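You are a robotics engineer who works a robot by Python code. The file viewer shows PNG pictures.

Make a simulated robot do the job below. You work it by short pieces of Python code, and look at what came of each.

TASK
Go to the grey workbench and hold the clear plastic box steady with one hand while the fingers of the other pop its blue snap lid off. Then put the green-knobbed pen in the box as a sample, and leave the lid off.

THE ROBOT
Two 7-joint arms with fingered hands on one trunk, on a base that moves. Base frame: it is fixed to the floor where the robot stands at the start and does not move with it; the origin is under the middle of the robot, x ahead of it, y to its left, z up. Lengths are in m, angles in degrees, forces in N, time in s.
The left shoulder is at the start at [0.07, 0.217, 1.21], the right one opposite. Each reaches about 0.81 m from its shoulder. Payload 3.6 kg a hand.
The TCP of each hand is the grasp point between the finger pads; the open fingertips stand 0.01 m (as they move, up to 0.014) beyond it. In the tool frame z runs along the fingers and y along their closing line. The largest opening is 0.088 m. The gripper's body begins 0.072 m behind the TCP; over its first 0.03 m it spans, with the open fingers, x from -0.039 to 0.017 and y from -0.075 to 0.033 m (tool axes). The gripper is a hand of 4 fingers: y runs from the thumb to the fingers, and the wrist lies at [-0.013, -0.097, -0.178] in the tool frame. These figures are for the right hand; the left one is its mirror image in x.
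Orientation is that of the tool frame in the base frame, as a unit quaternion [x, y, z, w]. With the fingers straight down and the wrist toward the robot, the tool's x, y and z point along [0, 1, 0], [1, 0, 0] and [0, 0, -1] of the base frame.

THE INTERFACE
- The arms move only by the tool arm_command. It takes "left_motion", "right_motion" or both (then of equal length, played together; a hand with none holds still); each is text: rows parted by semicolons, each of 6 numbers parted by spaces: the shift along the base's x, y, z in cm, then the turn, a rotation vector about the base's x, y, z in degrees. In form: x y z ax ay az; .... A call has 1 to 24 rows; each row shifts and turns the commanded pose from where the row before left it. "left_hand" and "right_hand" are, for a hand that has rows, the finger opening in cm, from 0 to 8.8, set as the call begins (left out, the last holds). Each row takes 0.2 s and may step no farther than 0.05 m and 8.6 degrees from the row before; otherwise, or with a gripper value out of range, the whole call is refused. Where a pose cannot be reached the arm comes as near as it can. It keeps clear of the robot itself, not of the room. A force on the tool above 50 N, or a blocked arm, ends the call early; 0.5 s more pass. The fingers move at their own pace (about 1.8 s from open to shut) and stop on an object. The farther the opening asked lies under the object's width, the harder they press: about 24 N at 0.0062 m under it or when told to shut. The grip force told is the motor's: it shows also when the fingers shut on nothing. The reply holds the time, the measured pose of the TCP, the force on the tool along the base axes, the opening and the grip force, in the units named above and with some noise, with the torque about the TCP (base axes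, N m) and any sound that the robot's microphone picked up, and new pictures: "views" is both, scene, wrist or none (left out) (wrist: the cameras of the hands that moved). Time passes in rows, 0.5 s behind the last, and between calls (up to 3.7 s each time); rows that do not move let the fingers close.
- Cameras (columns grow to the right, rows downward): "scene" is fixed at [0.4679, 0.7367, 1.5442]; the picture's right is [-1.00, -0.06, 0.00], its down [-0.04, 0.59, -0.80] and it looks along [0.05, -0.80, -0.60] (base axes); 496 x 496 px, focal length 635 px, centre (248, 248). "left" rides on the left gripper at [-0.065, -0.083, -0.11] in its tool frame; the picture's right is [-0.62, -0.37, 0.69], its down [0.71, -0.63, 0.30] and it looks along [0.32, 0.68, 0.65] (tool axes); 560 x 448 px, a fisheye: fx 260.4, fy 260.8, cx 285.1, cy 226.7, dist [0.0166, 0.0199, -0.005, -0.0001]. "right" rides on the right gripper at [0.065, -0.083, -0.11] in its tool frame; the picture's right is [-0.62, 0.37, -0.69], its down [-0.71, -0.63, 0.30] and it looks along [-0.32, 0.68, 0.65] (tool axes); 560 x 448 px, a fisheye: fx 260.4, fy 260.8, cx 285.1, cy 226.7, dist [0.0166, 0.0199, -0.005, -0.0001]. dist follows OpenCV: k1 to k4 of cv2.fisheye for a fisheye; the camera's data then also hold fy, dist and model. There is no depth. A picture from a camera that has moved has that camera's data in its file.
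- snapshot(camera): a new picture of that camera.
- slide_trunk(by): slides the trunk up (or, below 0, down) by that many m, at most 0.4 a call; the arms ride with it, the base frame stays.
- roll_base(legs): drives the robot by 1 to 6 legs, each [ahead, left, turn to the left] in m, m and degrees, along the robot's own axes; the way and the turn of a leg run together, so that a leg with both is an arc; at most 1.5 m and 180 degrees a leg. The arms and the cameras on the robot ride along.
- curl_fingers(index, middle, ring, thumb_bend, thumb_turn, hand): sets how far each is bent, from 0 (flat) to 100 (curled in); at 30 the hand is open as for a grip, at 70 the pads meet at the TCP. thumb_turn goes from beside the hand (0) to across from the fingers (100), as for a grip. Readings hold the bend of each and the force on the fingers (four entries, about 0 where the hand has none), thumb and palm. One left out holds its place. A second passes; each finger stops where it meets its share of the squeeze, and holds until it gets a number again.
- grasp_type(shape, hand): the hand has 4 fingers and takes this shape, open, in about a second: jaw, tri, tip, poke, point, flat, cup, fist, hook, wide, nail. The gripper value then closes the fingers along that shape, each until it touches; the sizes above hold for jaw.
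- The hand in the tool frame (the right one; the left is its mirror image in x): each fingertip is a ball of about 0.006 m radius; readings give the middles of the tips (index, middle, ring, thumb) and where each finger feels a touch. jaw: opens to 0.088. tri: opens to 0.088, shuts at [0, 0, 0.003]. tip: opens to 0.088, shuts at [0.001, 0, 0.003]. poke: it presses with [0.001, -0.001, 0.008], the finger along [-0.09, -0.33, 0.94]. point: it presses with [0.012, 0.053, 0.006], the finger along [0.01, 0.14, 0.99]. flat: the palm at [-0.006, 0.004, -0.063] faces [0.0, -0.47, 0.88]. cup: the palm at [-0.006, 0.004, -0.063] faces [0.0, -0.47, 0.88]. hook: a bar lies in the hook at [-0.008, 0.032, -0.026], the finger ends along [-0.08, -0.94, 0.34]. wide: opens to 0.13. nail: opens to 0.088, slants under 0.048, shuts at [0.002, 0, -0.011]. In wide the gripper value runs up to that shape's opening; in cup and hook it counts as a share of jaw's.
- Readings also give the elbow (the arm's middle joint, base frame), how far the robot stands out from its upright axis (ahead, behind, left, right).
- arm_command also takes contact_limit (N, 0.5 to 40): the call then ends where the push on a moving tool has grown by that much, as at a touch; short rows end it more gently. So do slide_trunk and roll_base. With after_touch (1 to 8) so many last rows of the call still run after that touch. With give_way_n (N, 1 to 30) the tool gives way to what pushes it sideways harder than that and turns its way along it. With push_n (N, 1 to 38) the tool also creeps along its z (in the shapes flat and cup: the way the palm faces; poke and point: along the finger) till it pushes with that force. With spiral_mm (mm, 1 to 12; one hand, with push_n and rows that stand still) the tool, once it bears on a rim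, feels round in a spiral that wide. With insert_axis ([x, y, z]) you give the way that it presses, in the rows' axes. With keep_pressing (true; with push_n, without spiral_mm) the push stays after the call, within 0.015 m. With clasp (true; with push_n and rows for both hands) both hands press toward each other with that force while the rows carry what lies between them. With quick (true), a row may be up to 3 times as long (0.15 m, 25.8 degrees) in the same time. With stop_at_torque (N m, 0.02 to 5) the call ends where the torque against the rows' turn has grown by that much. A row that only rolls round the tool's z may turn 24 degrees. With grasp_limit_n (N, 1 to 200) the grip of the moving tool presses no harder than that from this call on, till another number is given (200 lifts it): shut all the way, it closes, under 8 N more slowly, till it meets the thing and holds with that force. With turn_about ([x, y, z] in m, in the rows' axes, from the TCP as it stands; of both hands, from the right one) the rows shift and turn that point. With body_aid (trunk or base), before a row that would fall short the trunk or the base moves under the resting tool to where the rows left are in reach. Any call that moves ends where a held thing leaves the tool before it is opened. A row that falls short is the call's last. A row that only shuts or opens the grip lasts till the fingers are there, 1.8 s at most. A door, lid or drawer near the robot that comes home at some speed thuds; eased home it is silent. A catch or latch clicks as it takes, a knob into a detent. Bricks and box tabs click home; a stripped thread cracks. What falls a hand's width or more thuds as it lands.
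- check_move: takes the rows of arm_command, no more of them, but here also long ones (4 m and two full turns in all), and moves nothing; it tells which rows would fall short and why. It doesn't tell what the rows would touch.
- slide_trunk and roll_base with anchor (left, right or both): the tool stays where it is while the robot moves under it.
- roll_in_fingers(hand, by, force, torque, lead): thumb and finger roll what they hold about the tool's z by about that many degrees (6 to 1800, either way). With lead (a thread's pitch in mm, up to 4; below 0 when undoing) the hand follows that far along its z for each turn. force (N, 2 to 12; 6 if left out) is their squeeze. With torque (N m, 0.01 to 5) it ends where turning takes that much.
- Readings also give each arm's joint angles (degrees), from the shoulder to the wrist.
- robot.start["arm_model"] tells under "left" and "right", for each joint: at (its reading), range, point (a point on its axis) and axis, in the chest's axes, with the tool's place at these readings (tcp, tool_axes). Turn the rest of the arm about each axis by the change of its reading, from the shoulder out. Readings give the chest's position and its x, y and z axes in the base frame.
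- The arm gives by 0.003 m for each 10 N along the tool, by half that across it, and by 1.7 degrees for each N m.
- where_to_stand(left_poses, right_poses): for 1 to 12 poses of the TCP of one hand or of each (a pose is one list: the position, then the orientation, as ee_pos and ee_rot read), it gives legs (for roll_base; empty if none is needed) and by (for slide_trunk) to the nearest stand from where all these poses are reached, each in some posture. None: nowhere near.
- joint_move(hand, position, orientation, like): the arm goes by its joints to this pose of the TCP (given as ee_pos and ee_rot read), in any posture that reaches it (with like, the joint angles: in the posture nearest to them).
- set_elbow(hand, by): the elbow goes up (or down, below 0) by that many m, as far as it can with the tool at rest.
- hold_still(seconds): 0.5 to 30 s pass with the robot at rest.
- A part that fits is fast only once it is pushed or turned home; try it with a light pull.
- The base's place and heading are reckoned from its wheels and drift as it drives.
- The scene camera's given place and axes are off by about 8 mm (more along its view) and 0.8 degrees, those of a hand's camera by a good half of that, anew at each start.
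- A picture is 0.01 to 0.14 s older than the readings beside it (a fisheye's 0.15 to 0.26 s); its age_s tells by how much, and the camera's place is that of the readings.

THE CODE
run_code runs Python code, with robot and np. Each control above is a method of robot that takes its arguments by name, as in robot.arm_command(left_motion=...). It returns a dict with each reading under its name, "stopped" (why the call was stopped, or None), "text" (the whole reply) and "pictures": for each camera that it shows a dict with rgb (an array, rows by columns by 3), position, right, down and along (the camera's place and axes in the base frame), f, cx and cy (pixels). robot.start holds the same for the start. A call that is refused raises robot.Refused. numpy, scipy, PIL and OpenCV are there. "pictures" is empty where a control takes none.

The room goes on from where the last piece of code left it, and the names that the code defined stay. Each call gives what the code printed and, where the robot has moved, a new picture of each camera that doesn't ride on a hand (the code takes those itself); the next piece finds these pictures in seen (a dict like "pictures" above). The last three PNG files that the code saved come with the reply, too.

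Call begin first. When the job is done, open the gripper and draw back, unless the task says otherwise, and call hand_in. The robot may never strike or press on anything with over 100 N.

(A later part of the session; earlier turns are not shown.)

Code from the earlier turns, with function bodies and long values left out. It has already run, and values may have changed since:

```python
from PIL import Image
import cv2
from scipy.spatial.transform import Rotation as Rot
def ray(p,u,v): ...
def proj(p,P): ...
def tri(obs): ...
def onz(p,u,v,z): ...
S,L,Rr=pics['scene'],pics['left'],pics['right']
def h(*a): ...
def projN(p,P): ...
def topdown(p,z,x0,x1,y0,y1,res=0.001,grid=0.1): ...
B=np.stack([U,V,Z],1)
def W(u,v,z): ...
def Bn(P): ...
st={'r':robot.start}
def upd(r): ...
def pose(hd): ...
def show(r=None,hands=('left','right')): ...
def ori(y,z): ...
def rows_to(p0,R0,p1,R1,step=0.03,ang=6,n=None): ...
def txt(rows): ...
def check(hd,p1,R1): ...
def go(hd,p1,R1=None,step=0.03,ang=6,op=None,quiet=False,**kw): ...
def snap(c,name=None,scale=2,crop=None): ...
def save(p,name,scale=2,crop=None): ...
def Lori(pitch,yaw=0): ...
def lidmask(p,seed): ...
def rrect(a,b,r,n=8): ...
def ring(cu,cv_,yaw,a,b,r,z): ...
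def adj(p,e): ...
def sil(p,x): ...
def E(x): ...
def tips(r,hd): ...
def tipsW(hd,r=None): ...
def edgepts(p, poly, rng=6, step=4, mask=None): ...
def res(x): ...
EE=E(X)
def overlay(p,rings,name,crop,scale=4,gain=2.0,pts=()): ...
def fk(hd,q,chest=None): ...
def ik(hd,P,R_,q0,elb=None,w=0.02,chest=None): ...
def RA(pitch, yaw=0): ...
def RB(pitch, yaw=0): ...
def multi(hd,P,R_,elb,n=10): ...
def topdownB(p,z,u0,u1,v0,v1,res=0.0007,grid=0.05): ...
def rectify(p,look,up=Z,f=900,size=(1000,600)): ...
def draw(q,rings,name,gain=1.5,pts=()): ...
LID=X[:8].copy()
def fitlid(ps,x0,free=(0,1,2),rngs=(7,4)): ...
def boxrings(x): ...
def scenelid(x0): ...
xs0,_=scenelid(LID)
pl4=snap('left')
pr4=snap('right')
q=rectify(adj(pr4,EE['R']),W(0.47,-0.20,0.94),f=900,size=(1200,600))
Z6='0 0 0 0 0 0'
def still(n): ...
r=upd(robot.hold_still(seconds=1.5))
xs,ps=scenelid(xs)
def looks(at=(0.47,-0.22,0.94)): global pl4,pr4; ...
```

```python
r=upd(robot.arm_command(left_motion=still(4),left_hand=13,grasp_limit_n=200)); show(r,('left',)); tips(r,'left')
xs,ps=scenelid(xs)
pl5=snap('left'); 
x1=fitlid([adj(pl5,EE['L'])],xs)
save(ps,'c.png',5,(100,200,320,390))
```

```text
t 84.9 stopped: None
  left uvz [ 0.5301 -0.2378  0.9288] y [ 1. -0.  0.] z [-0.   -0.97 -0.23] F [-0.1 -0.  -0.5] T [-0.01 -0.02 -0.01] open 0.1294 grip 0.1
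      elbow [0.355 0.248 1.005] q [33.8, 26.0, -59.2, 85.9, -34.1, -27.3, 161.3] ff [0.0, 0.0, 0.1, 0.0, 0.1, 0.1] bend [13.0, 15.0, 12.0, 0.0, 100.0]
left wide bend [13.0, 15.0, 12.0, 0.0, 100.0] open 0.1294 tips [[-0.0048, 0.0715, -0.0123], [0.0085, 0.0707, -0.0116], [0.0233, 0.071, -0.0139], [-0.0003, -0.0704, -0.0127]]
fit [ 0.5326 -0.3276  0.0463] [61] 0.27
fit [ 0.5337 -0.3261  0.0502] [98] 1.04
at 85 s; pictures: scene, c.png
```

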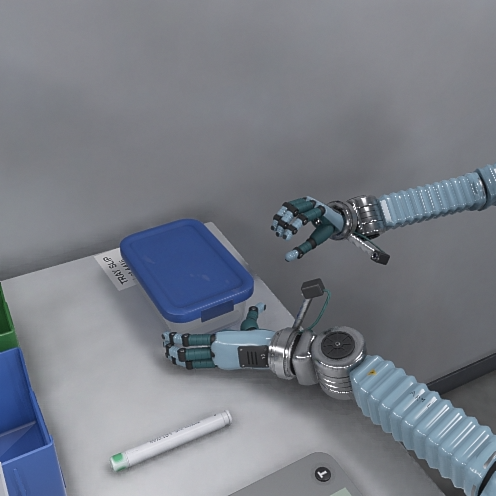

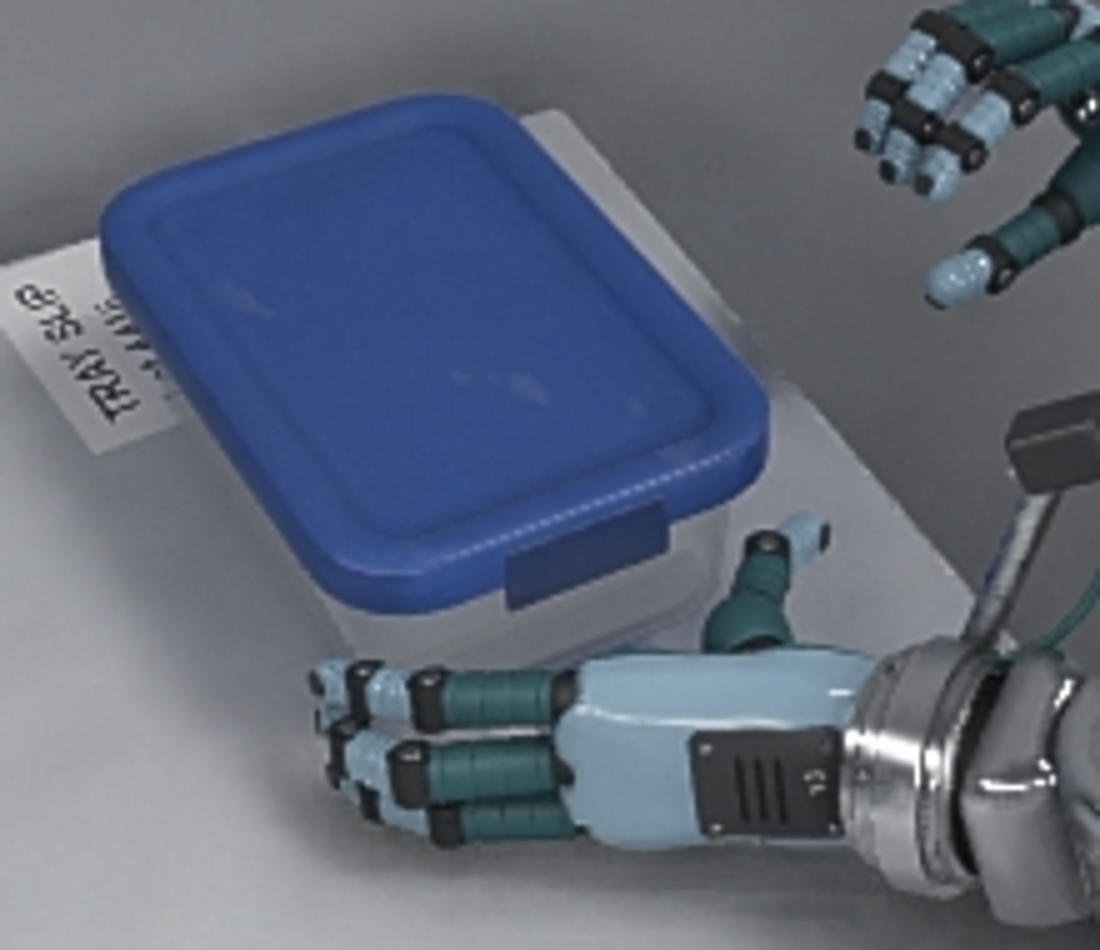

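```python
SC=adj(S,EE['S']); camB=Bn(SC['position']); print(camB)
Pp=np.array([0.47,-0.22,1.18]); d=camB-Pp; d/=np.linalg.norm(d); zz=np.array([d[1],-d[0],0]); zz/=np.linalg.norm(zz); zz=zz*np.cos(.25)-np.cross(zz,d)*np.sin(.25)
Rp=ori(np.cross(zz,d),zz); print(proj(SC,B@Pp))
print(ik('right',B@Pp,Rp,np.array(st['r']['right_joint angles'])))
r=go('right',W(0.38,-0.29,1.10),RA(20,5),step=0.02,ang=3)
check('right',B@Pp,Rp)
r=go('right',B@Pp,Rp,step=0.015,ang=3)
def profile(hd='right',label='',res=0.0004):
    p=adj(snap('scene'),EE['S']); P,R_=pose(hd)
    ys=np.arange(-0.09,0.11,res); zs=np.arange(0.025,-0.105,-res); Yy,Zz=np.meshgrid(ys,zs)
    uv=projN(p,R_.apply(np.stack([np.full_like(Yy,0.003),Yy,Zz],-1).reshape(-1,3)).reshape(*Yy.shape,3)+P).astype(np.float32)
    im=np.ascontiguousarray(cv2.remap(p['rgb'],uv[...,0],uv[...,1],cv2.INTER_CUBIC)); ov=im.copy()
    px=lambda y,z:(int(round((y+0.09)/res)),int(round((0.025-z)/res)))
    for y in np.arange(-0.08,0.101,0.02): cv2.line(ov,px(y,0.03),px(y,-0.11),(255,255,0) if abs(y)>1e-6 else (255,0,0),1)
    for z in np.arange(-0.1,0.021,0.02): cv2.line(ov,px(-0.1,z),px(0.12,z),(255,255,0) if abs(z)>1e-6 else (255,0,0),1)
    im=cv2.addWeighted(im,0.7,ov,0.3,0)
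    for t in st['r'][hd+'_fingertips']: cv2.circle(im,px(t[1],t[2]),int(0.006/res),(255,0,255),1)
    cv2.putText(im,label,(4,16),0,0.55,(255,255,255),1); return im
ims=[]
def settle(): return upd(robot.hold_still(seconds=0.8))
upd(robot.grasp_type(shape='wide',hand='right')); tips(settle(),'right'); ims.append(profile(label='wide'))
upd(robot.arm_command(right_motion=still(4),right_hand=12)); tips(settle(),'right'); ims.append(profile(label='wide 12'))
upd(robot.arm_command(right_motion=still(4),right_hand=11)); tips(settle(),'right'); ims.append(profile(label='wide 11'))
for b in (0,10,20):
    upd(robot.curl_fingers(hand='right',index=b,middle=b,ring=b,thumb_bend=b,thumb_turn=100)); tips(settle(),'right'); ims.append(profile(label=f'curl {b}'))
Image.fromarray(np.vstack([np.hstack(ims[:3]),np.hstack(ims[3:])])).save('a.png')
```

```text
[0.7949 0.3699 1.5373]
[258.119  152.5003]
(array([  5.3762, -18.0382, -27.3365, 115.247 , -78.774 , -29.8293,
        78.0837]), np.float64(3.521053836922142e-08), np.float64(2.684030199136178e-05), array([[ 0.0139, -0.0684,  1.2121],
       [ 0.014 , -0.1364,  1.2121],
       [ 0.0214, -0.1106,  1.1334],
       [ 0.064 , -0.0378,  0.9562],
       [ 0.1546,  0.0031,  0.9968],
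       [ 0.319 ,  0.061 ,  1.13  ],
       [ 0.3702,  0.0535,  1.1488]]))
t 86.7 stopped: None
  right uvz [ 0.3814 -0.2884  1.1005] y [0.35 0.03 0.94] z [ 0.93  0.08 -0.35] F [ 0.6 -0.3 -0.7] T [-0.01 -0.01 -0.01] open 0.034 grip 0.1
      elbow [-0.139 -0.3    1.016] q [-0.4, 45.6, -13.1, 122.8, -5.4, 4.9, 52.2] ff [0.1, 0.0, 0.1, 0.1, 0.0, 0.0] bend [54.0, 54.0, 54.0, 55.0, 100.0]
every row is in reach
right fingertips at the last pose, as now bent (base frame): [[0.523, 0.05, 1.2], [0.524, 0.037, 1.194], [0.522, 0.024, 1.188], [0.511, 0.066, 1.158]]
t 91.5 stopped: None
  right uvz [ 0.4689 -0.2217  1.1791] y [-0.01 -0.52  0.86] z [ 0.9  -0.37 -0.22] F [ 0.4 -0.3  0.1] T [ 0.02 -0.    0.  ] open 0.034 grip 0.1
      elbow [ 0.038 -0.23   0.975] q [26.3, 12.3, -44.9, 115.5, -63.7, -60.0, 93.2] ff [0.1, 0.1, 0.0, 0.1, 0.1, 0.0] bend [54.0, 54.0, 54.0, 55.0, 100.0]
right wide bend [13.0, 15.0, 12.0, 0.0, 100.0] open 0.1289 tips [[0.0052, 0.0701, -0.0124], [-0.0092, 0.0707, -0.0115], [-0.0229, 0.0706, -0.0139], [0.0006, -0.0701, -0.0128]]
right wide bend [17.0, 19.0, 17.0, 0.0, 100.0] open 0.1186 tips [[0.0057, 0.0656, -0.0081], [-0.0091, 0.0661, -0.0064], [-0.0233, 0.0663, -0.0104], [-0.0006, -0.0662, -0.0079]]
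right wide bend [23.0, 22.0, 21.0, 0.0, 100.0] open 0.1085 tips [[0.005, 0.0601, -0.0042], [-0.0091, 0.0617, -0.0031], [-0.0229, 0.0617, -0.0059], [-0.0003, -0.061, -0.0045]]
right fingers bend [0.0, 0.0, 0.0, 5.0, 97.0] open 0.1323 tips [[0.0101, 0.0811, -0.0208], [-0.0088, 0.0895, -0.0168], [-0.0268, 0.0822, -0.0196], [0.0017, -0.0663, -0.0062]]
right fingers bend [10.0, 10.0, 10.0, 14.0, 99.0] open 0.1207 tips [[0.0083, 0.0725, -0.0112], [-0.009, 0.0777, -0.0068], [-0.0253, 0.0722, -0.0117], [0.0015, -0.0631, -0.0044]]
right fingers bend [20.0, 20.0, 20.0, 14.0, 99.0] open 0.1023 tips [[0.0057, 0.0602, -0.0033], [-0.0084, 0.0639, -0.0002], [-0.025, 0.0624, -0.0032], [0.001, -0.0563, -0.0016]]
at 103 s; pictures: scene, a.png
```

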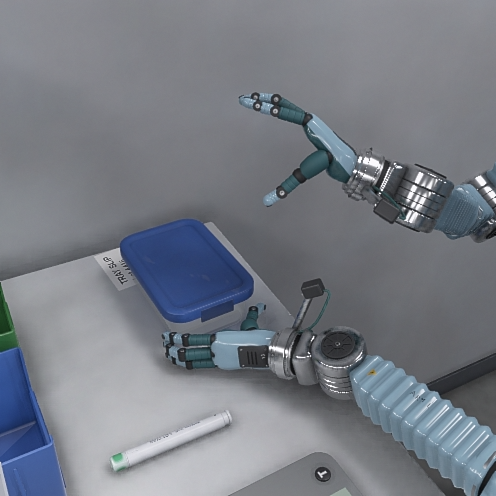

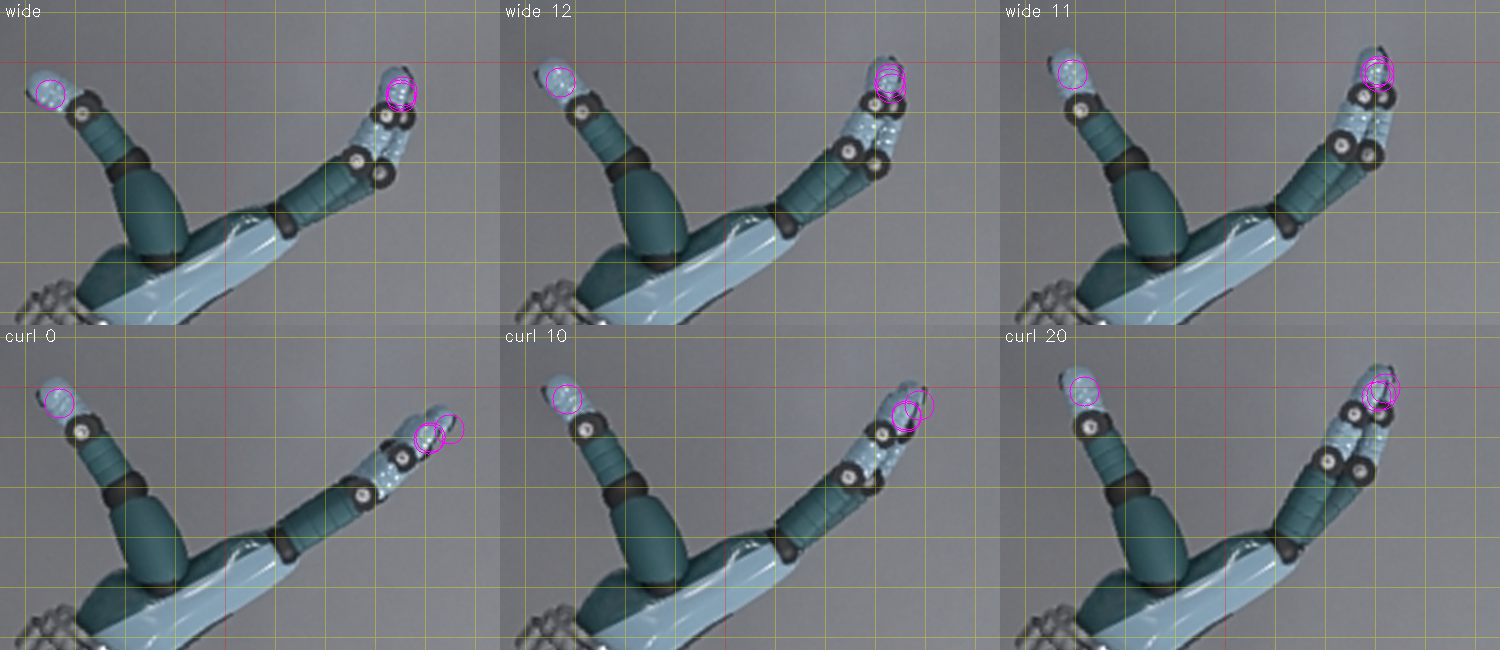

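```python
upd(robot.grasp_type(shape='jaw',hand='right'))
r=go('right',W(0.40,-0.29,1.09),RA(20,5),step=0.015,ang=3,op=3.5,quiet=True)
r=go('right',W(0.385,-0.31,0.972),RA(15,5),step=0.015,ang=3)
upd(robot.curl_fingers(hand='left',index=0,middle=0,ring=0,thumb_bend=19)); tips(settle(),'left'); print(tipsW('left'))
def boxf(P,x):  # bench coords -> box frame
    c,s=np.cos(x[2]),np.sin(x[2]); d=np.atleast_2d(P)[:,:2]-x[:2]
    return np.c_[c*d[:,0]+s*d[:,1],-s*d[:,0]+c*d[:,1],np.atleast_2d(P)[:,2]]
def fromb(p,x):
    c,s=np.cos(x[2]),np.sin(x[2]); return np.array([x[0]+c*p[0]-s*p[1],x[1]+s*p[0]+c*p[1],p[2]])
def touchW(hd,r=None):
    r=r or st['r']; P,R_=np.array(r[hd+'_ee_pos']),Rot.from_quat(r[hd+'_ee_rot'])
    return {i:Bn(P+R_.apply(t)) for i,t in enumerate(r.get(hd+'_touch') or []) if t is not None}
xb=x1.copy(); xb[:3]=[0.5333,-0.3262,0.048]
print(boxf(tipsW('left'),xb))
looks()
```

```text
t 110.2 stopped: None
  right uvz [ 0.3834 -0.3089  0.9722] y [0.26 0.03 0.96] z [ 0.96  0.08 -0.26] F [-0.8 -0.4  0.3] T [-0.    0.04  0.  ] open 0.0343 grip 0.1
      elbow [-0.091 -0.374  1.088] q [36.6, 60.4, -75.5, 98.6, -114.5, -49.5, 172.5] ff [0.1, 0.1, 0.1, 0.1, 0.0, 0.0] bend [54.0, 55.0, 54.0, 54.0, 100.0]
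left fingers bend [0.0, 2.0, 1.0, 22.0, 100.0] open 0.1254 tips [[-0.0097, 0.0809, -0.0206], [0.0094, 0.0883, -0.0163], [0.0269, 0.0818, -0.0208], [0.0118, -0.0572, -0.0039]]
[[ 0.61   -0.2193  0.9427]
 [ 0.6174 -0.219   0.9231]
 [ 0.6109 -0.2106  0.9071]
 [ 0.4719 -0.2304  0.9178]]
[[ 0.0817  0.1031  0.9427]
 [ 0.0891  0.103   0.9231]
 [ 0.0831  0.1117  0.9071]
 [-0.0568  0.0987  0.9178]]
at 112 s; pictures: scene, b.png, a.png
```

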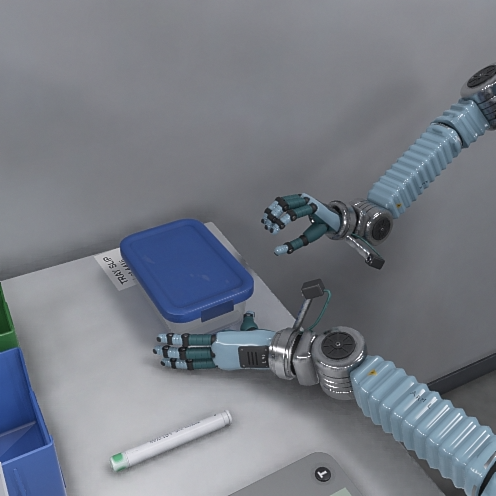

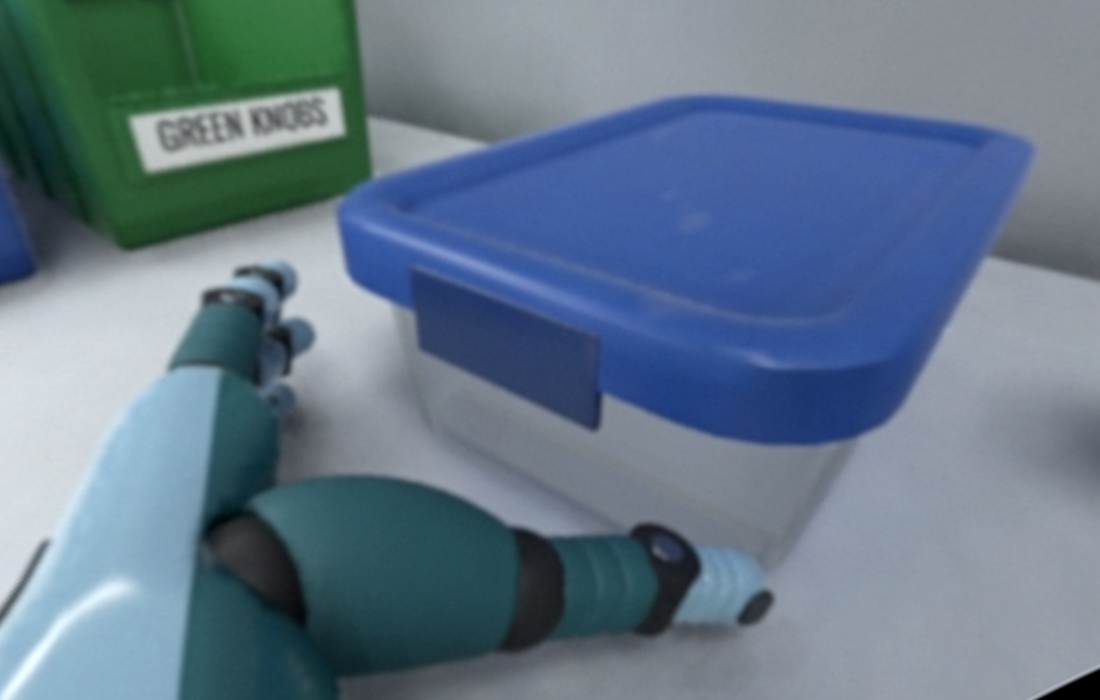

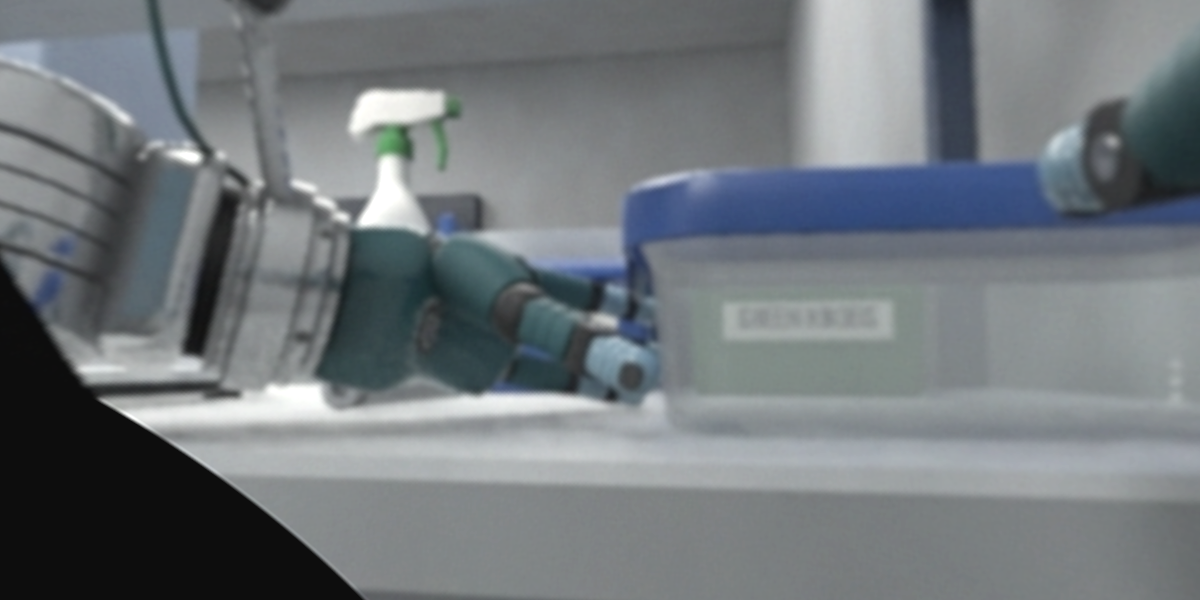

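```python
r=go('right',W(0.37,-0.29,1.09),RA(25,0),step=0.015,ang=3)
P,R_=pose('right'); qn=np.array(r['right_joint angles'])
qt,e,a,pts=ik('right',P,R_,np.array([-0.3,47,-16.6,129.9,0.4,-5,44.1]),(2,1.0)); print(qt,e,a)
for s in np.linspace(0,1,7):
    p,rr,pts=fk('right',qn+(qt-qn)*s); print(Bn(p),Bn(pts[3]),np.degrees((rr*R_.inv()).magnitude()).round(1))
```

```text
t 114.3 stopped: None
  right uvz [ 0.3706 -0.2897  1.0928] y [0.42 0.   0.91] z [ 0.91  0.01 -0.42] F [0.7 0.2 0. ] T [-0.01 -0.02  0.01] open 0.0343 grip 0.1
      elbow [-0.136 -0.384  1.147] q [39.3, 76.0, -62.8, 127.5, -72.7, -29.4, 139.9] ff [0.1, 0.0, 0.0, 0.0, 0.0, 0.0] bend [54.0, 55.0, 54.0, 54.0, 100.0]
[ -5.0154  41.325   -8.307  127.5677  51.3542  -6.3809  -8.7355] 1.8657182198406615e-07 0.00012119496288324557
[ 0.3702 -0.2895  1.0913] [-0.1379 -0.3834  1.1499] 0.1
[ 0.3846 -0.283   1.0756] [-0.1266 -0.3788  1.1235] 6.1
[ 0.392  -0.2698  1.0632] [-0.1203 -0.369   1.0958] 10.4
[ 0.394  -0.2561  1.0596] [-0.1191 -0.3542  1.0682] 12.3
[ 0.3917 -0.2501  1.0662] [-0.1231 -0.3345  1.0421] 11.3
[ 0.3848 -0.2598  1.0796] [-0.1317 -0.3104  1.019 ] 7.2
[ 0.3706 -0.2897  1.0928] [-0.1445 -0.2823  1.0001] 0.0
at 114 s; pictures: scene
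```

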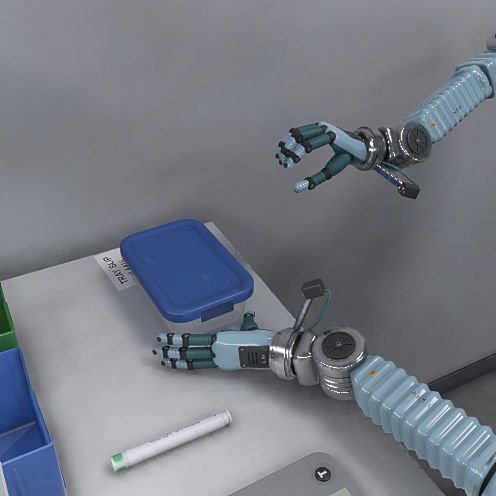

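```python
qt,e,a,pts=ik('right',W(0.36,-0.30,1.07),RA(15,0),np.array([-10,40,-12,120,-9,20,35]),(2,1.0)); print(qt,e,a,Bn(pts[3]))
for s in np.linspace(0,1,5):
    p,rr,pts=fk('right',qn+(qt-qn)*s); print(Bn(p),Bn(pts[3]),np.degrees((rr*R_.inv()).magnitude()).round(1))
r=upd(robot.joint_move(hand='right',position=W(0.36,-0.30,1.07).tolist(),orientation=RA(15,0).as_quat().tolist(),like=qt.tolist())); show(r,('right',))
r=go('right',W(0.385,-0.31,0.972),RA(15,5),step=0.015,ang=3)
xs,_=scenelid(xs); xs_ref=xs.copy()
RL=Lori(12,0.7)
def place(hd,i,Pt,R_):  # TCP that puts fingertip i at bench point Pt
    return B@np.array(Pt)-R_.apply(st['r'][hd+'_fingertips'][i])
tgt=place('left',3,fromb([-0.0665,0.098,0.9185],xb),RL); print(Bn(tgt))
r=go('left',tgt,RL,step=0.003,ang=1,contact_limit=2.5)
print(boxf(tipsW('left'),xb))
```

```text
[ -9.1458  41.6171 -10.8519 120.9169  24.7409  14.3888  14.5367] 3.979419066193032e-08 2.68283329760546e-05 [-0.1579 -0.2743  1.    ]
[ 0.3702 -0.2895  1.0913] [-0.1379 -0.3834  1.1499] 0.1
[ 0.3866 -0.2675  1.0509] [-0.1247 -0.3735  1.1084] 9.8
[ 0.3896 -0.2416  1.037 ] [-0.124  -0.3513  1.0658] 13.6
[ 0.3836 -0.2438  1.0511] [-0.1357 -0.3177  1.0279] 10.2
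[ 0.36 -0.3   1.07] [-0.1579 -0.2743  1.    ] 10.1
t 115.9 stopped: None
  right uvz [ 0.3593 -0.301   1.07  ] y [0.26 0.   0.97] z [ 0.97 -0.   -0.26] F [-0.8 -0.3 -0.5] T [-0.04 -0.01  0.  ] open 0.0343 grip 0.0
      elbow [-0.118 -0.39   1.162] q [62.0, 74.5, -95.7, 121.1, -89.1, -49.7, 154.5] ff [0.0, 0.0, 0.0, 0.1, 0.1, 0.1] bend [54.0, 55.0, 54.0, 54.0, 100.0]
t 117.7 stopped: None
  right uvz [ 0.3853 -0.3086  0.9718] y [0.25 0.02 0.97] z [ 0.96  0.08 -0.26] F [ 0.3 -0.2  0. ] T [-0.   -0.02  0.01] open 0.0343 grip 0.1
      elbow [-0.061 -0.386  1.12 ] q [56.9, 59.9, -100.8, 98.0, -103.1, -58.5, 168.6] ff [0.0, 0.0, 0.0, 0.0, 0.0, 0.0] bend [54.0, 55.0, 54.0, 54.0, 100.0]
fit [ 0.5326 -0.3276  0.0472] [64] 0.26
[ 0.5194 -0.2371  0.9292]
t 119.0 stopped: None
  left uvz [ 0.5179 -0.2362  0.9294] y [ 1.    0.02 -0.  ] z [ 0.02 -0.98 -0.21] F [ 0.5 -0.7 -0.4] T [0.01 0.   0.01] open 0.1254 grip 0.0
      elbow [0.329 0.247 0.985] q [27.2, 22.4, -51.8, 87.5, -35.7, -26.4, 155.5] ff [0.0, 0.0, 0.0, 0.1, 0.1, 0.1] bend [0.0, 1.0, 1.0, 22.0, 100.0]
[[ 0.0704  0.1062  0.943 ]
 [ 0.0786  0.1052  0.924 ]
 [ 0.0715  0.1139  0.9073]
 [-0.068   0.0987  0.9187]]
at 119 s; pictures: scene
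```

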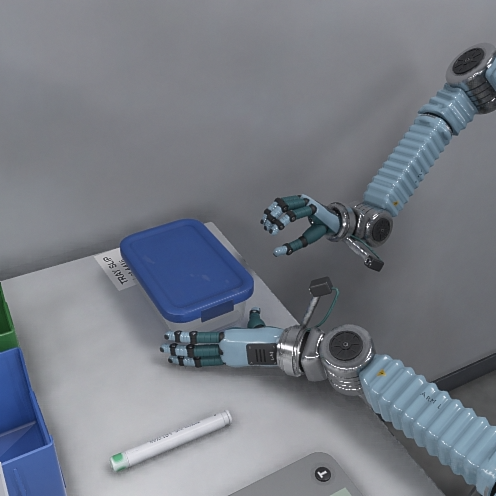

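```python
r=upd(robot.set_elbow(hand='right',by=0.07)); show(r,('right',))
r=upd(robot.set_elbow(hand='left',by=0.02)); show(r,('left',))
def f3(d): return {k:boxf(v,xb)[0].round(4).tolist() for k,v in d.items()}
for vb in (0.085,0.075,0.069,0.064,0.060):
    r=go('left',place('left',3,fromb([-0.0668,vb,0.9187],xb),RL),RL,step=0.002,ang=1,contact_limit=2.5,quiet=True)
    xs,_=scenelid(xs_ref)
    print(vb,r['stopped'],boxf(tipsW('left'),xb)[3],r['left_finger forces'],f3(touchW('left')),Bn(r['left_elbow']))
    if r['stopped'] or 'left_touch' in r or np.linalg.norm(xs[:2]-xs_ref[:2])>0.001: break
print(boxf(tipsW('left'),xb))
looks((0.47,-0.25,0.94))
```

```text
t 120.6 stopped: None
  right uvz [ 0.3852 -0.309   0.9713] y [0.25 0.02 0.97] z [ 0.96  0.08 -0.25] F [-0.6  0.2  0.1] T [-0.02  0.02  0.03] open 0.0343 grip 0.0
      elbow [ 0.013 -0.394  1.189] q [89.0, 47.3, -144.1, 97.9, -82.5, -78.2, 167.6] ff [0.0, 0.1, 0.0, 0.1, 0.1, 0.0] bend [54.0, 55.0, 54.0, 54.0, 100.0]
t 121.4 stopped: None
  left uvz [ 0.5185 -0.2372  0.9296] y [1.   0.02 0.  ] z [ 0.02 -0.98 -0.21] F [-0.1 -0.2 -1. ] T [-0.01 -0.03 -0.01] open 0.1254 grip 0.0
      elbow [0.351 0.249 1.   ] q [32.7, 25.8, -59.7, 87.4, -37.7, -29.6, 164.8] ff [0.1, 0.1, 0.0, 0.0, 0.0, 0.1] bend [0.0, 1.0, 1.0, 22.0, 100.0]
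fit [ 0.5326 -0.3276  0.0458] [63] 0.27
0.085 None [-0.068   0.0842  0.9179] [0.0, 0.0, 0.1, 0.1, 0.0, 0.1] {} [0.3238 0.2332 0.9819]
fit [ 0.5327 -0.3275  0.0482] [56] 0.27
0.075 None [-0.0642  0.0755  0.9178] [0.0, 0.1, 0.0, 0.0, 0.4, 0.1] {} [0.3177 0.2231 0.9756]
fit [ 0.5339 -0.3318  0.0566] [53] 0.27
0.069 None [-0.0677  0.0712  0.9141] [0.3, 0.0, 0.0, 0.0, 0.1, 0.0] {} [0.3178 0.2168 0.9784]
[[ 0.0698  0.0766  0.9442]
 [ 0.0781  0.0757  0.9251]
 [ 0.071   0.0845  0.9084]
 [-0.0677  0.0712  0.9141]]
at 126 s; pictures: scene, b.png, a.png
```

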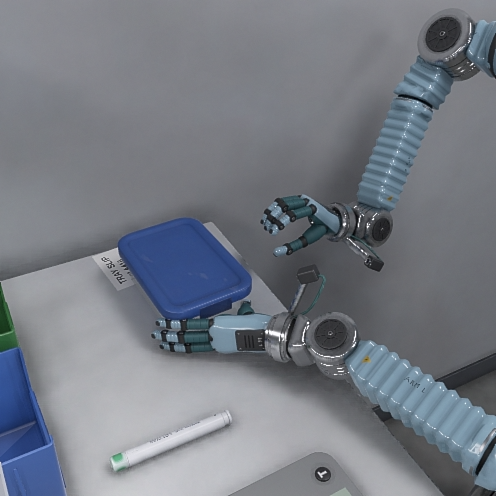

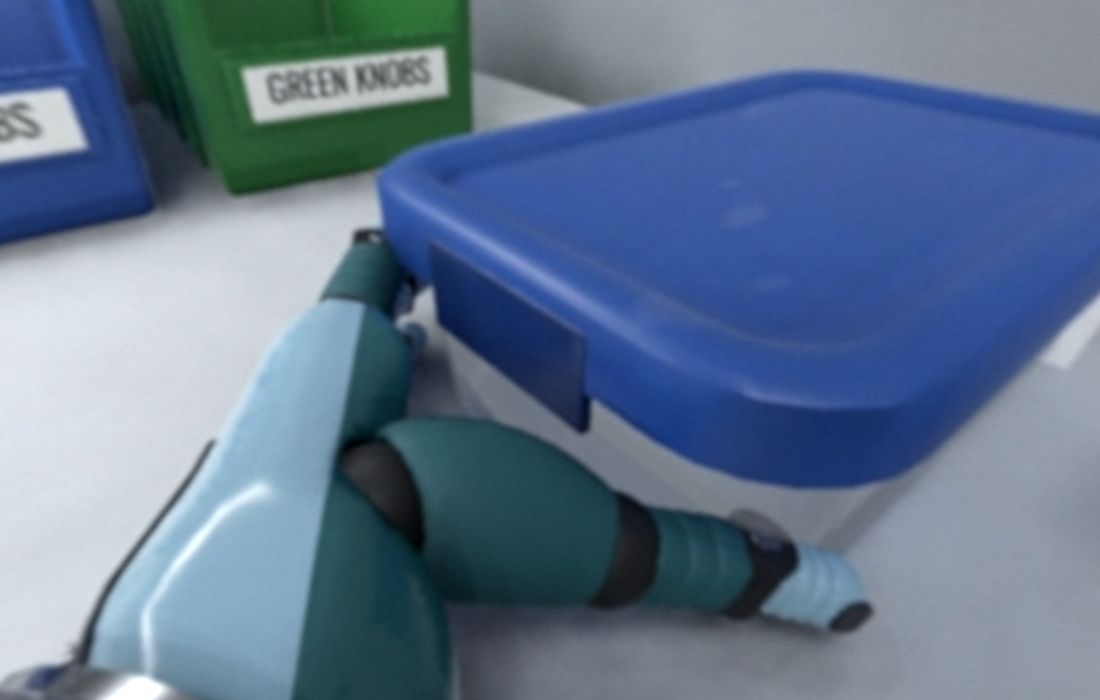

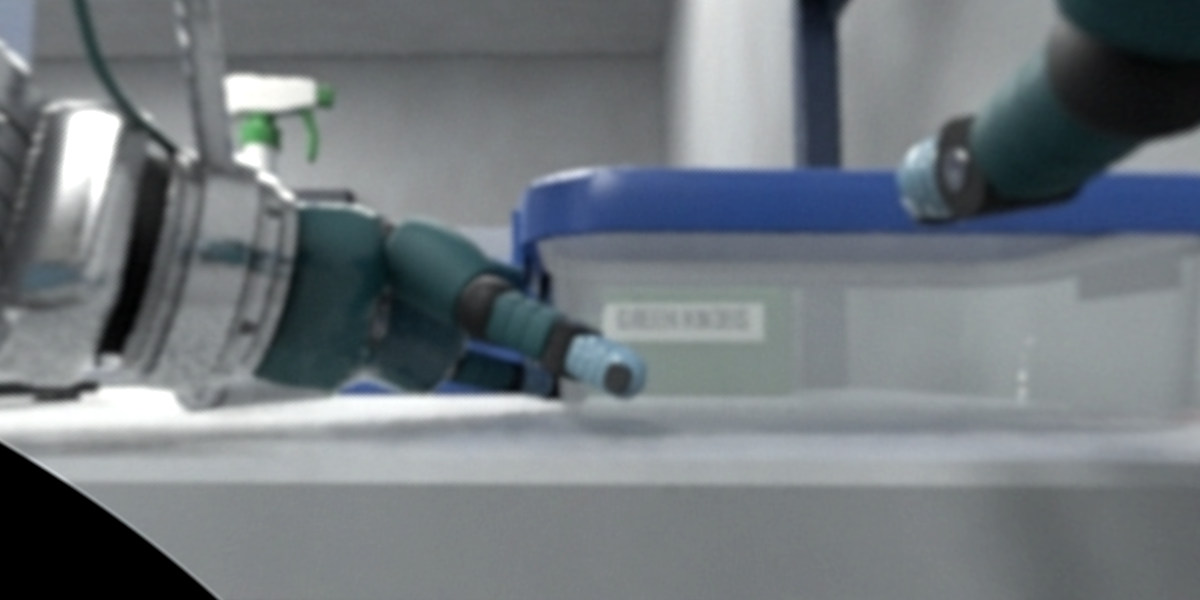

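```python
P,R_=pose('left')
r=go('left',P+W(0,0.045,0.002),RL,step=0.006,quiet=True)
r=upd(robot.set_elbow(hand='left',by=0.03)); show(r,('left',))
xs,_=scenelid(xs)
pl5=snap('left'); x1=fitlid([adj(pl5,EE['L'])],xs)
OFF=np.array([0.0006,0.0014,0.001])
xb=xs.copy(); xb[:3]+=OFF; print(xb[:3])
RR=RA(10,np.degrees(xb[2]))
r=go('right',B@fromb([-0.11,0.03,0.961],xb),RR,step=0.01,ang=2,op=3.0)
tips(settle(),'right'); print(boxf(tipsW('right'),xb))
r=go('right',place('right',3,fromb([-0.082,0.03,0.939],xb),RR),RR,step=0.004,contact_limit=2.5)
print(boxf(tipsW('right'),xb))
looks((0.47,-0.28,0.95))
```

```text
t 129.1 stopped: None
  left uvz [ 0.5196 -0.2207  0.9321] y [ 1.    0.02 -0.  ] z [ 0.02 -0.98 -0.21] F [-0.8 -0.4  0.4] T [-0.   -0.04  0.02] open 0.1247 grip 0.1
      elbow [0.35  0.268 1.001] q [31.1, 29.1, -58.7, 91.2, -36.4, -29.6, 164.0] ff [0.1, 0.0, 0.0, 0.1, 0.1, 0.0] bend [0.0, 1.0, 1.0, 22.0, 100.0]
fit [ 0.5337 -0.3322  0.0547] [64] 0.26
fit [ 0.533  -0.3322  0.0532] [88] 0.52
[ 0.5343 -0.3308  0.0557]
t 130.3 stopped: None
  right uvz [ 0.4243 -0.3084  0.9613] y [0.17 0.   0.98] z [ 0.98  0.06 -0.17] F [-0.4  0.8  0.5] T [0.01 0.01 0.01] open 0.0306 grip 0.0
      elbow [ 0.035 -0.377  1.149] q [78.2, 41.5, -132.9, 86.5, -82.9, -79.3, 168.6] ff [0.0, 0.1, 0.0, 0.0, 0.0, 0.0] bend [57.0, 57.0, 56.0, 56.0, 100.0]
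right jaw bend [57.0, 57.0, 56.0, 56.0, 100.0] open 0.0306 tips [[0.0052, 0.0206, 0.0026], [-0.0094, 0.0208, 0.0033], [-0.0234, 0.0219, -0.0004], [0.0002, -0.0208, 0.0019]]
[[-0.1032  0.0352  0.9815]
 [-0.1024  0.0206  0.9814]
 [-0.1058  0.0066  0.9831]
 [-0.1111  0.0304  0.9408]]
t 133.2 stopped: None
  right uvz [ 0.4526 -0.3066  0.9606] y [0.18 0.01 0.98] z [ 0.98  0.06 -0.18] F [ 0.2  0.6 -0.5] T [0.03 0.01 0.01] open 0.0306 grip 0.1
      elbow [ 0.039 -0.369  1.13 ] q [72.7, 39.9, -123.3, 81.0, -86.3, -73.2, 169.4] ff [0.1, 0.0, 0.0, 0.1, 0.0, 0.0] bend [57.0, 57.0, 56.0, 56.0, 100.0]
[[-0.074   0.034   0.9804]
 [-0.0732  0.0194  0.9805]
 [-0.0766  0.0054  0.9822]
 [-0.083   0.0278  0.9387]]
at 133 s; pictures: scene, b.png, a.png
```

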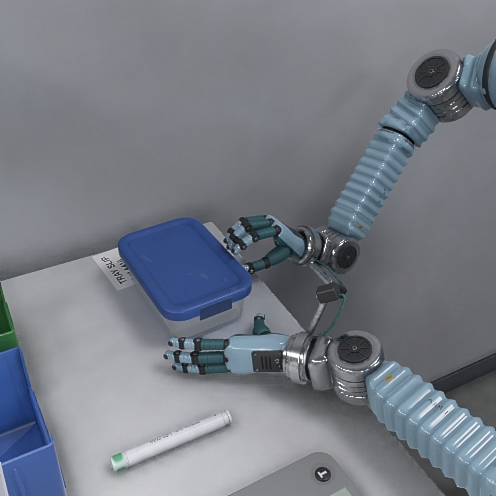

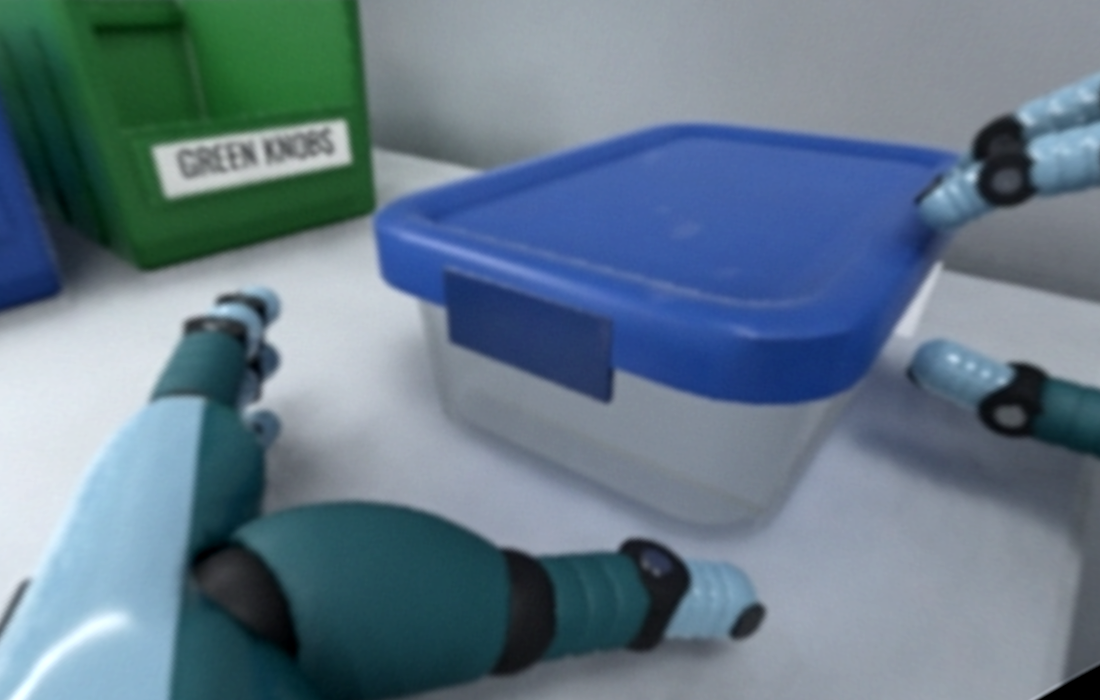

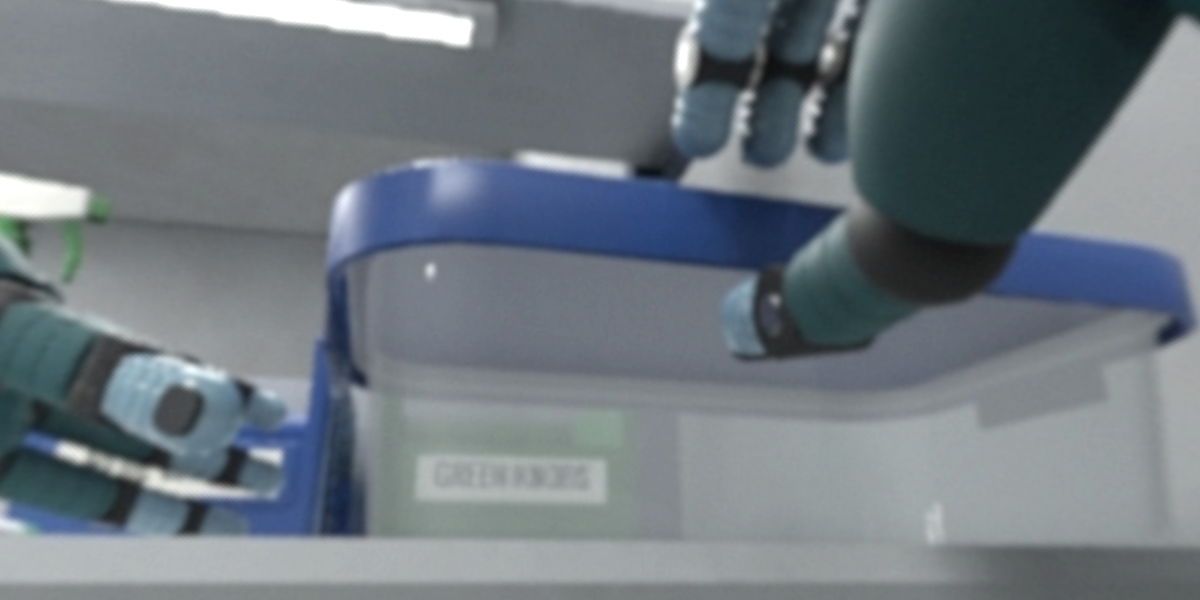

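```python
def rel(hd,d,n=1,rot=(0,0,0),**kw):  # d in bench coords (m), rot bench rotvec deg
    row=np.r_[B@np.array(d,float)*100/n,B@np.array(rot,float)/n]
    return upd(robot.arm_command(**{hd+'_motion':txt([row]*n)},**kw))
xs_ref,_=scenelid(xs)
eu=np.array([np.cos(xb[2]),np.sin(xb[2]),0]); ev=np.array([-eu[1],eu[0],0])
for k,dd in enumerate([0.008,0.003,0.002,0.002,0.002,0.002]):
    r=rel('right',eu*dd,n=3)
    xs,_=scenelid(xs_ref)
    print(boxf(tipsW('right'),xb)[3],r['right_finger forces'],f3(touchW('right')))
    if 'right_touch' in r or r['right_finger forces'][4]>0.3 or np.linalg.norm(xs[:2]-xs_ref[:2])>0.0008: break
looks((0.47,-0.28,0.95))
```

```text
fit [ 0.5338 -0.3322  0.0529] [60] 0.26
fit [ 0.5338 -0.3322  0.0536] [55] 0.26
[-0.0759  0.0275  0.9384] [0.0, 0.0, 0.0, 0.0, 0.0, 0.1] {}
fit [ 0.5339 -0.3322  0.0535] [55] 0.27
[-0.0734  0.0279  0.9381] [0.0, 0.1, 0.0, 0.0, 0.1, 0.0] {}
fit [ 0.5339 -0.3322  0.0539] [54] 0.26
[-0.0708  0.0291  0.9377] [0.0, 0.1, 0.0, 0.1, 0.0, 0.0] {}
fit [ 0.5351 -0.3321  0.0472] [55] 0.35
[-0.0698  0.0276  0.9376] [0.1, 0.0, 0.1, 0.0, 0.4, 0.1] {3: [-0.0613, 0.0321, 0.9341]}
at 136 s; pictures: scene, b.png, a.png
```

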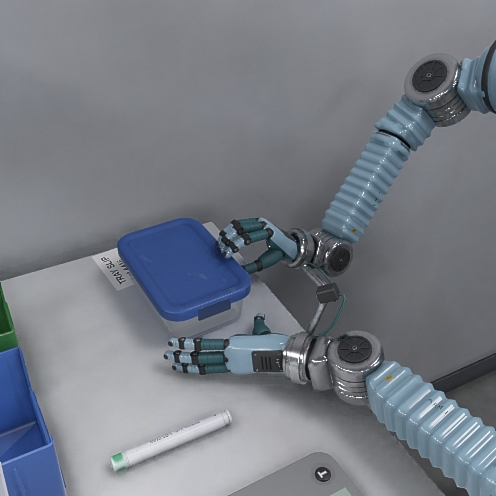

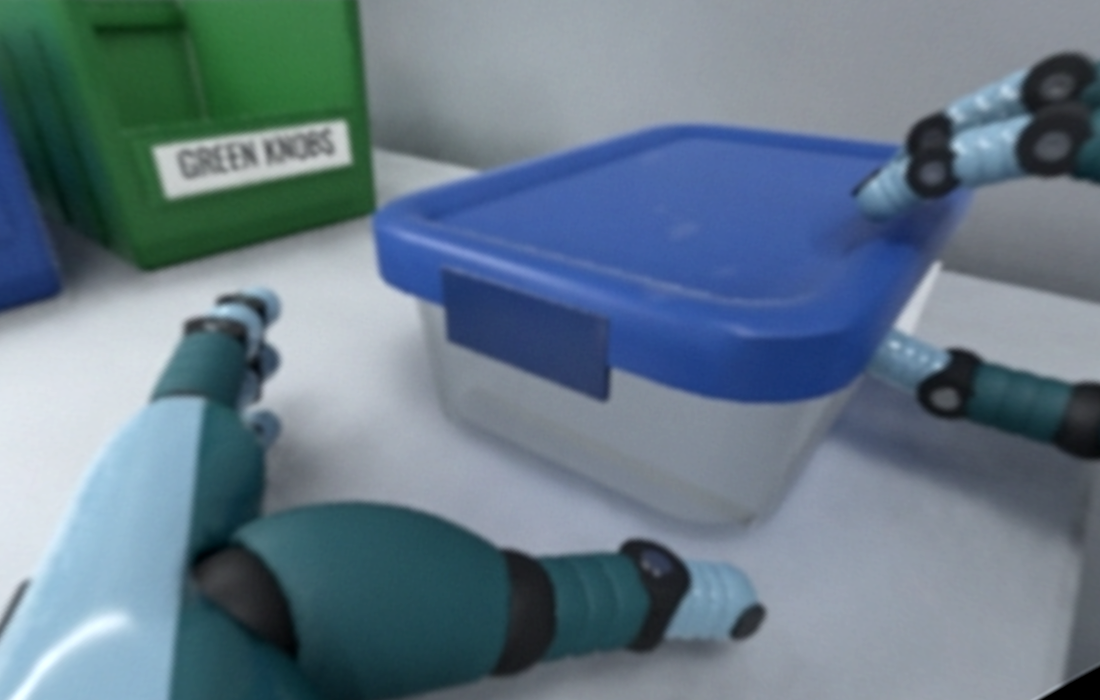

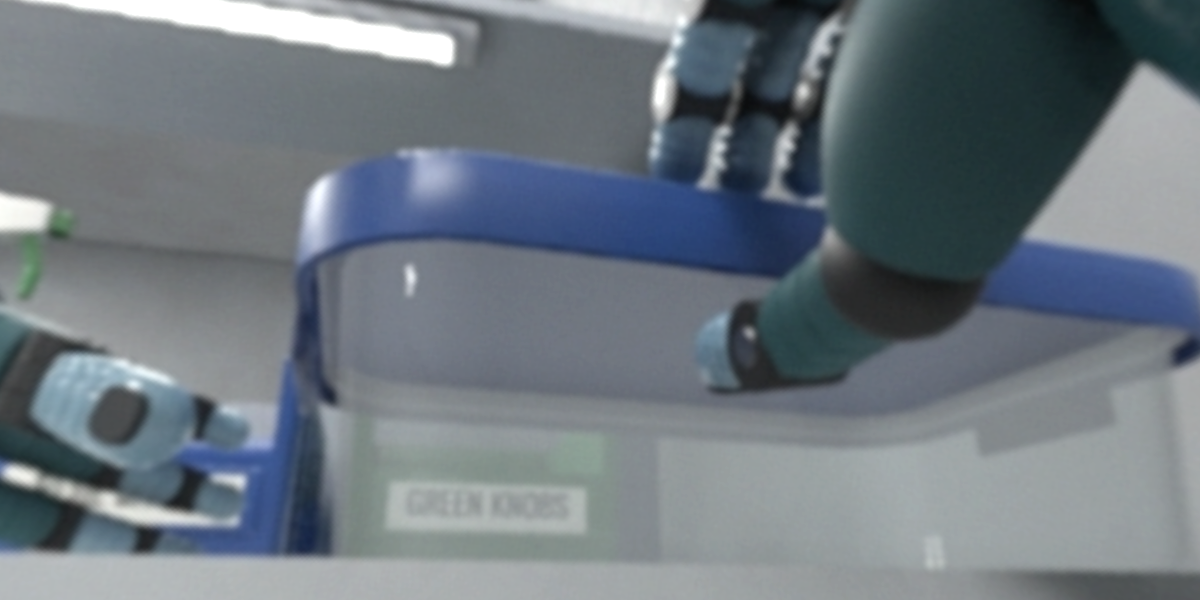

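```python
xb=xs.copy(); xb[:3]+=OFF
r=upd(robot.arm_command(right_motion=still(6),right_hand=0.6,grasp_limit_n=10)); show(r,('right',)); tips(r,'right')
print(boxf(tipsW('right'),xb),f3(touchW('right')))
r=upd(robot.hold_still(seconds=1.5)); show(r,('right',))
print(boxf(tipsW('right'),xb),f3(touchW('right')))
xs,_=scenelid(xs)
looks((0.47,-0.28,0.95))
```

```text
t 138.5 stopped: None
  right uvz [ 0.465  -0.3056  0.961 ] y [0.18 0.01 0.98] z [ 0.98  0.06 -0.18] F [-1.2 -0.1  4.4] T [-0.07 -0.07  0.05] open 0.0152 grip 9.7
      elbow [ 0.049 -0.367  1.126] q [72.3, 37.6, -122.4, 77.9, -85.8, -72.4, 170.3] ff [5.4, 4.3, 2.2, 0.0, 7.8, 0.0] bend [64.0, 63.0, 64.0, 63.0, 100.0]
   right_touch [[0.0051, 0.0093, 0.0036], [-0.0098, 0.0106, 0.0039], [-0.0229, 0.0089, 0.001], [0.0013, -0.009, 0.0036]]
right jaw bend [64.0, 63.0, 64.0, 63.0, 100.0] open 0.0152 tips [[0.0053, 0.0131, 0.0032], [-0.0105, 0.0131, 0.003], [-0.0237, 0.0131, -0.0005], [-0.0009, -0.0119, 0.0022]]
[[-0.064   0.0338  0.9733]
 [-0.064   0.018   0.9734]
 [-0.0673  0.0048  0.9741]
 [-0.0693  0.0275  0.9489]] {0: [-0.0642, 0.0336, 0.9695], 1: [-0.0635, 0.0187, 0.9708], 2: [-0.0666, 0.0056, 0.9697], 3: [-0.0674, 0.0297, 0.9515]}
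t 140.1 stopped: None
  right uvz [ 0.4653 -0.3058  0.961 ] y [0.18 0.01 0.98] z [ 0.98  0.06 -0.18] F [ 0.1 -0.4  2.7] T [-0.02 -0.03  0.01] open 0.0152 grip 9.7
      elbow [ 0.049 -0.367  1.126] q [72.2, 37.6, -122.4, 77.9, -85.8, -72.4, 170.3] ff [4.9, 3.6, 1.5, 0.1, 8.3, 0.0] bend [64.0, 63.0, 63.0, 63.0, 100.0]
   right_touch [[0.0051, 0.009, 0.0041], [-0.009, 0.0089, 0.0043], [-0.0235, 0.0093, 0.001], [0.0001, -0.0092, 0.0026]]
[[-0.0637  0.0337  0.9733]
 [-0.0636  0.0201  0.9729]
 [-0.0662  0.0058  0.9735]
 [-0.0691  0.0273  0.9489]] {0: [-0.0635, 0.0335, 0.9691], 1: [-0.0632, 0.0194, 0.969], 2: [-0.0662, 0.0048, 0.9701], 3: [-0.0682, 0.0283, 0.9515]}
fit [ 0.5372 -0.3323  0.0343] [56] 0.25
at 140 s; pictures: scene, b.png, a.png
```

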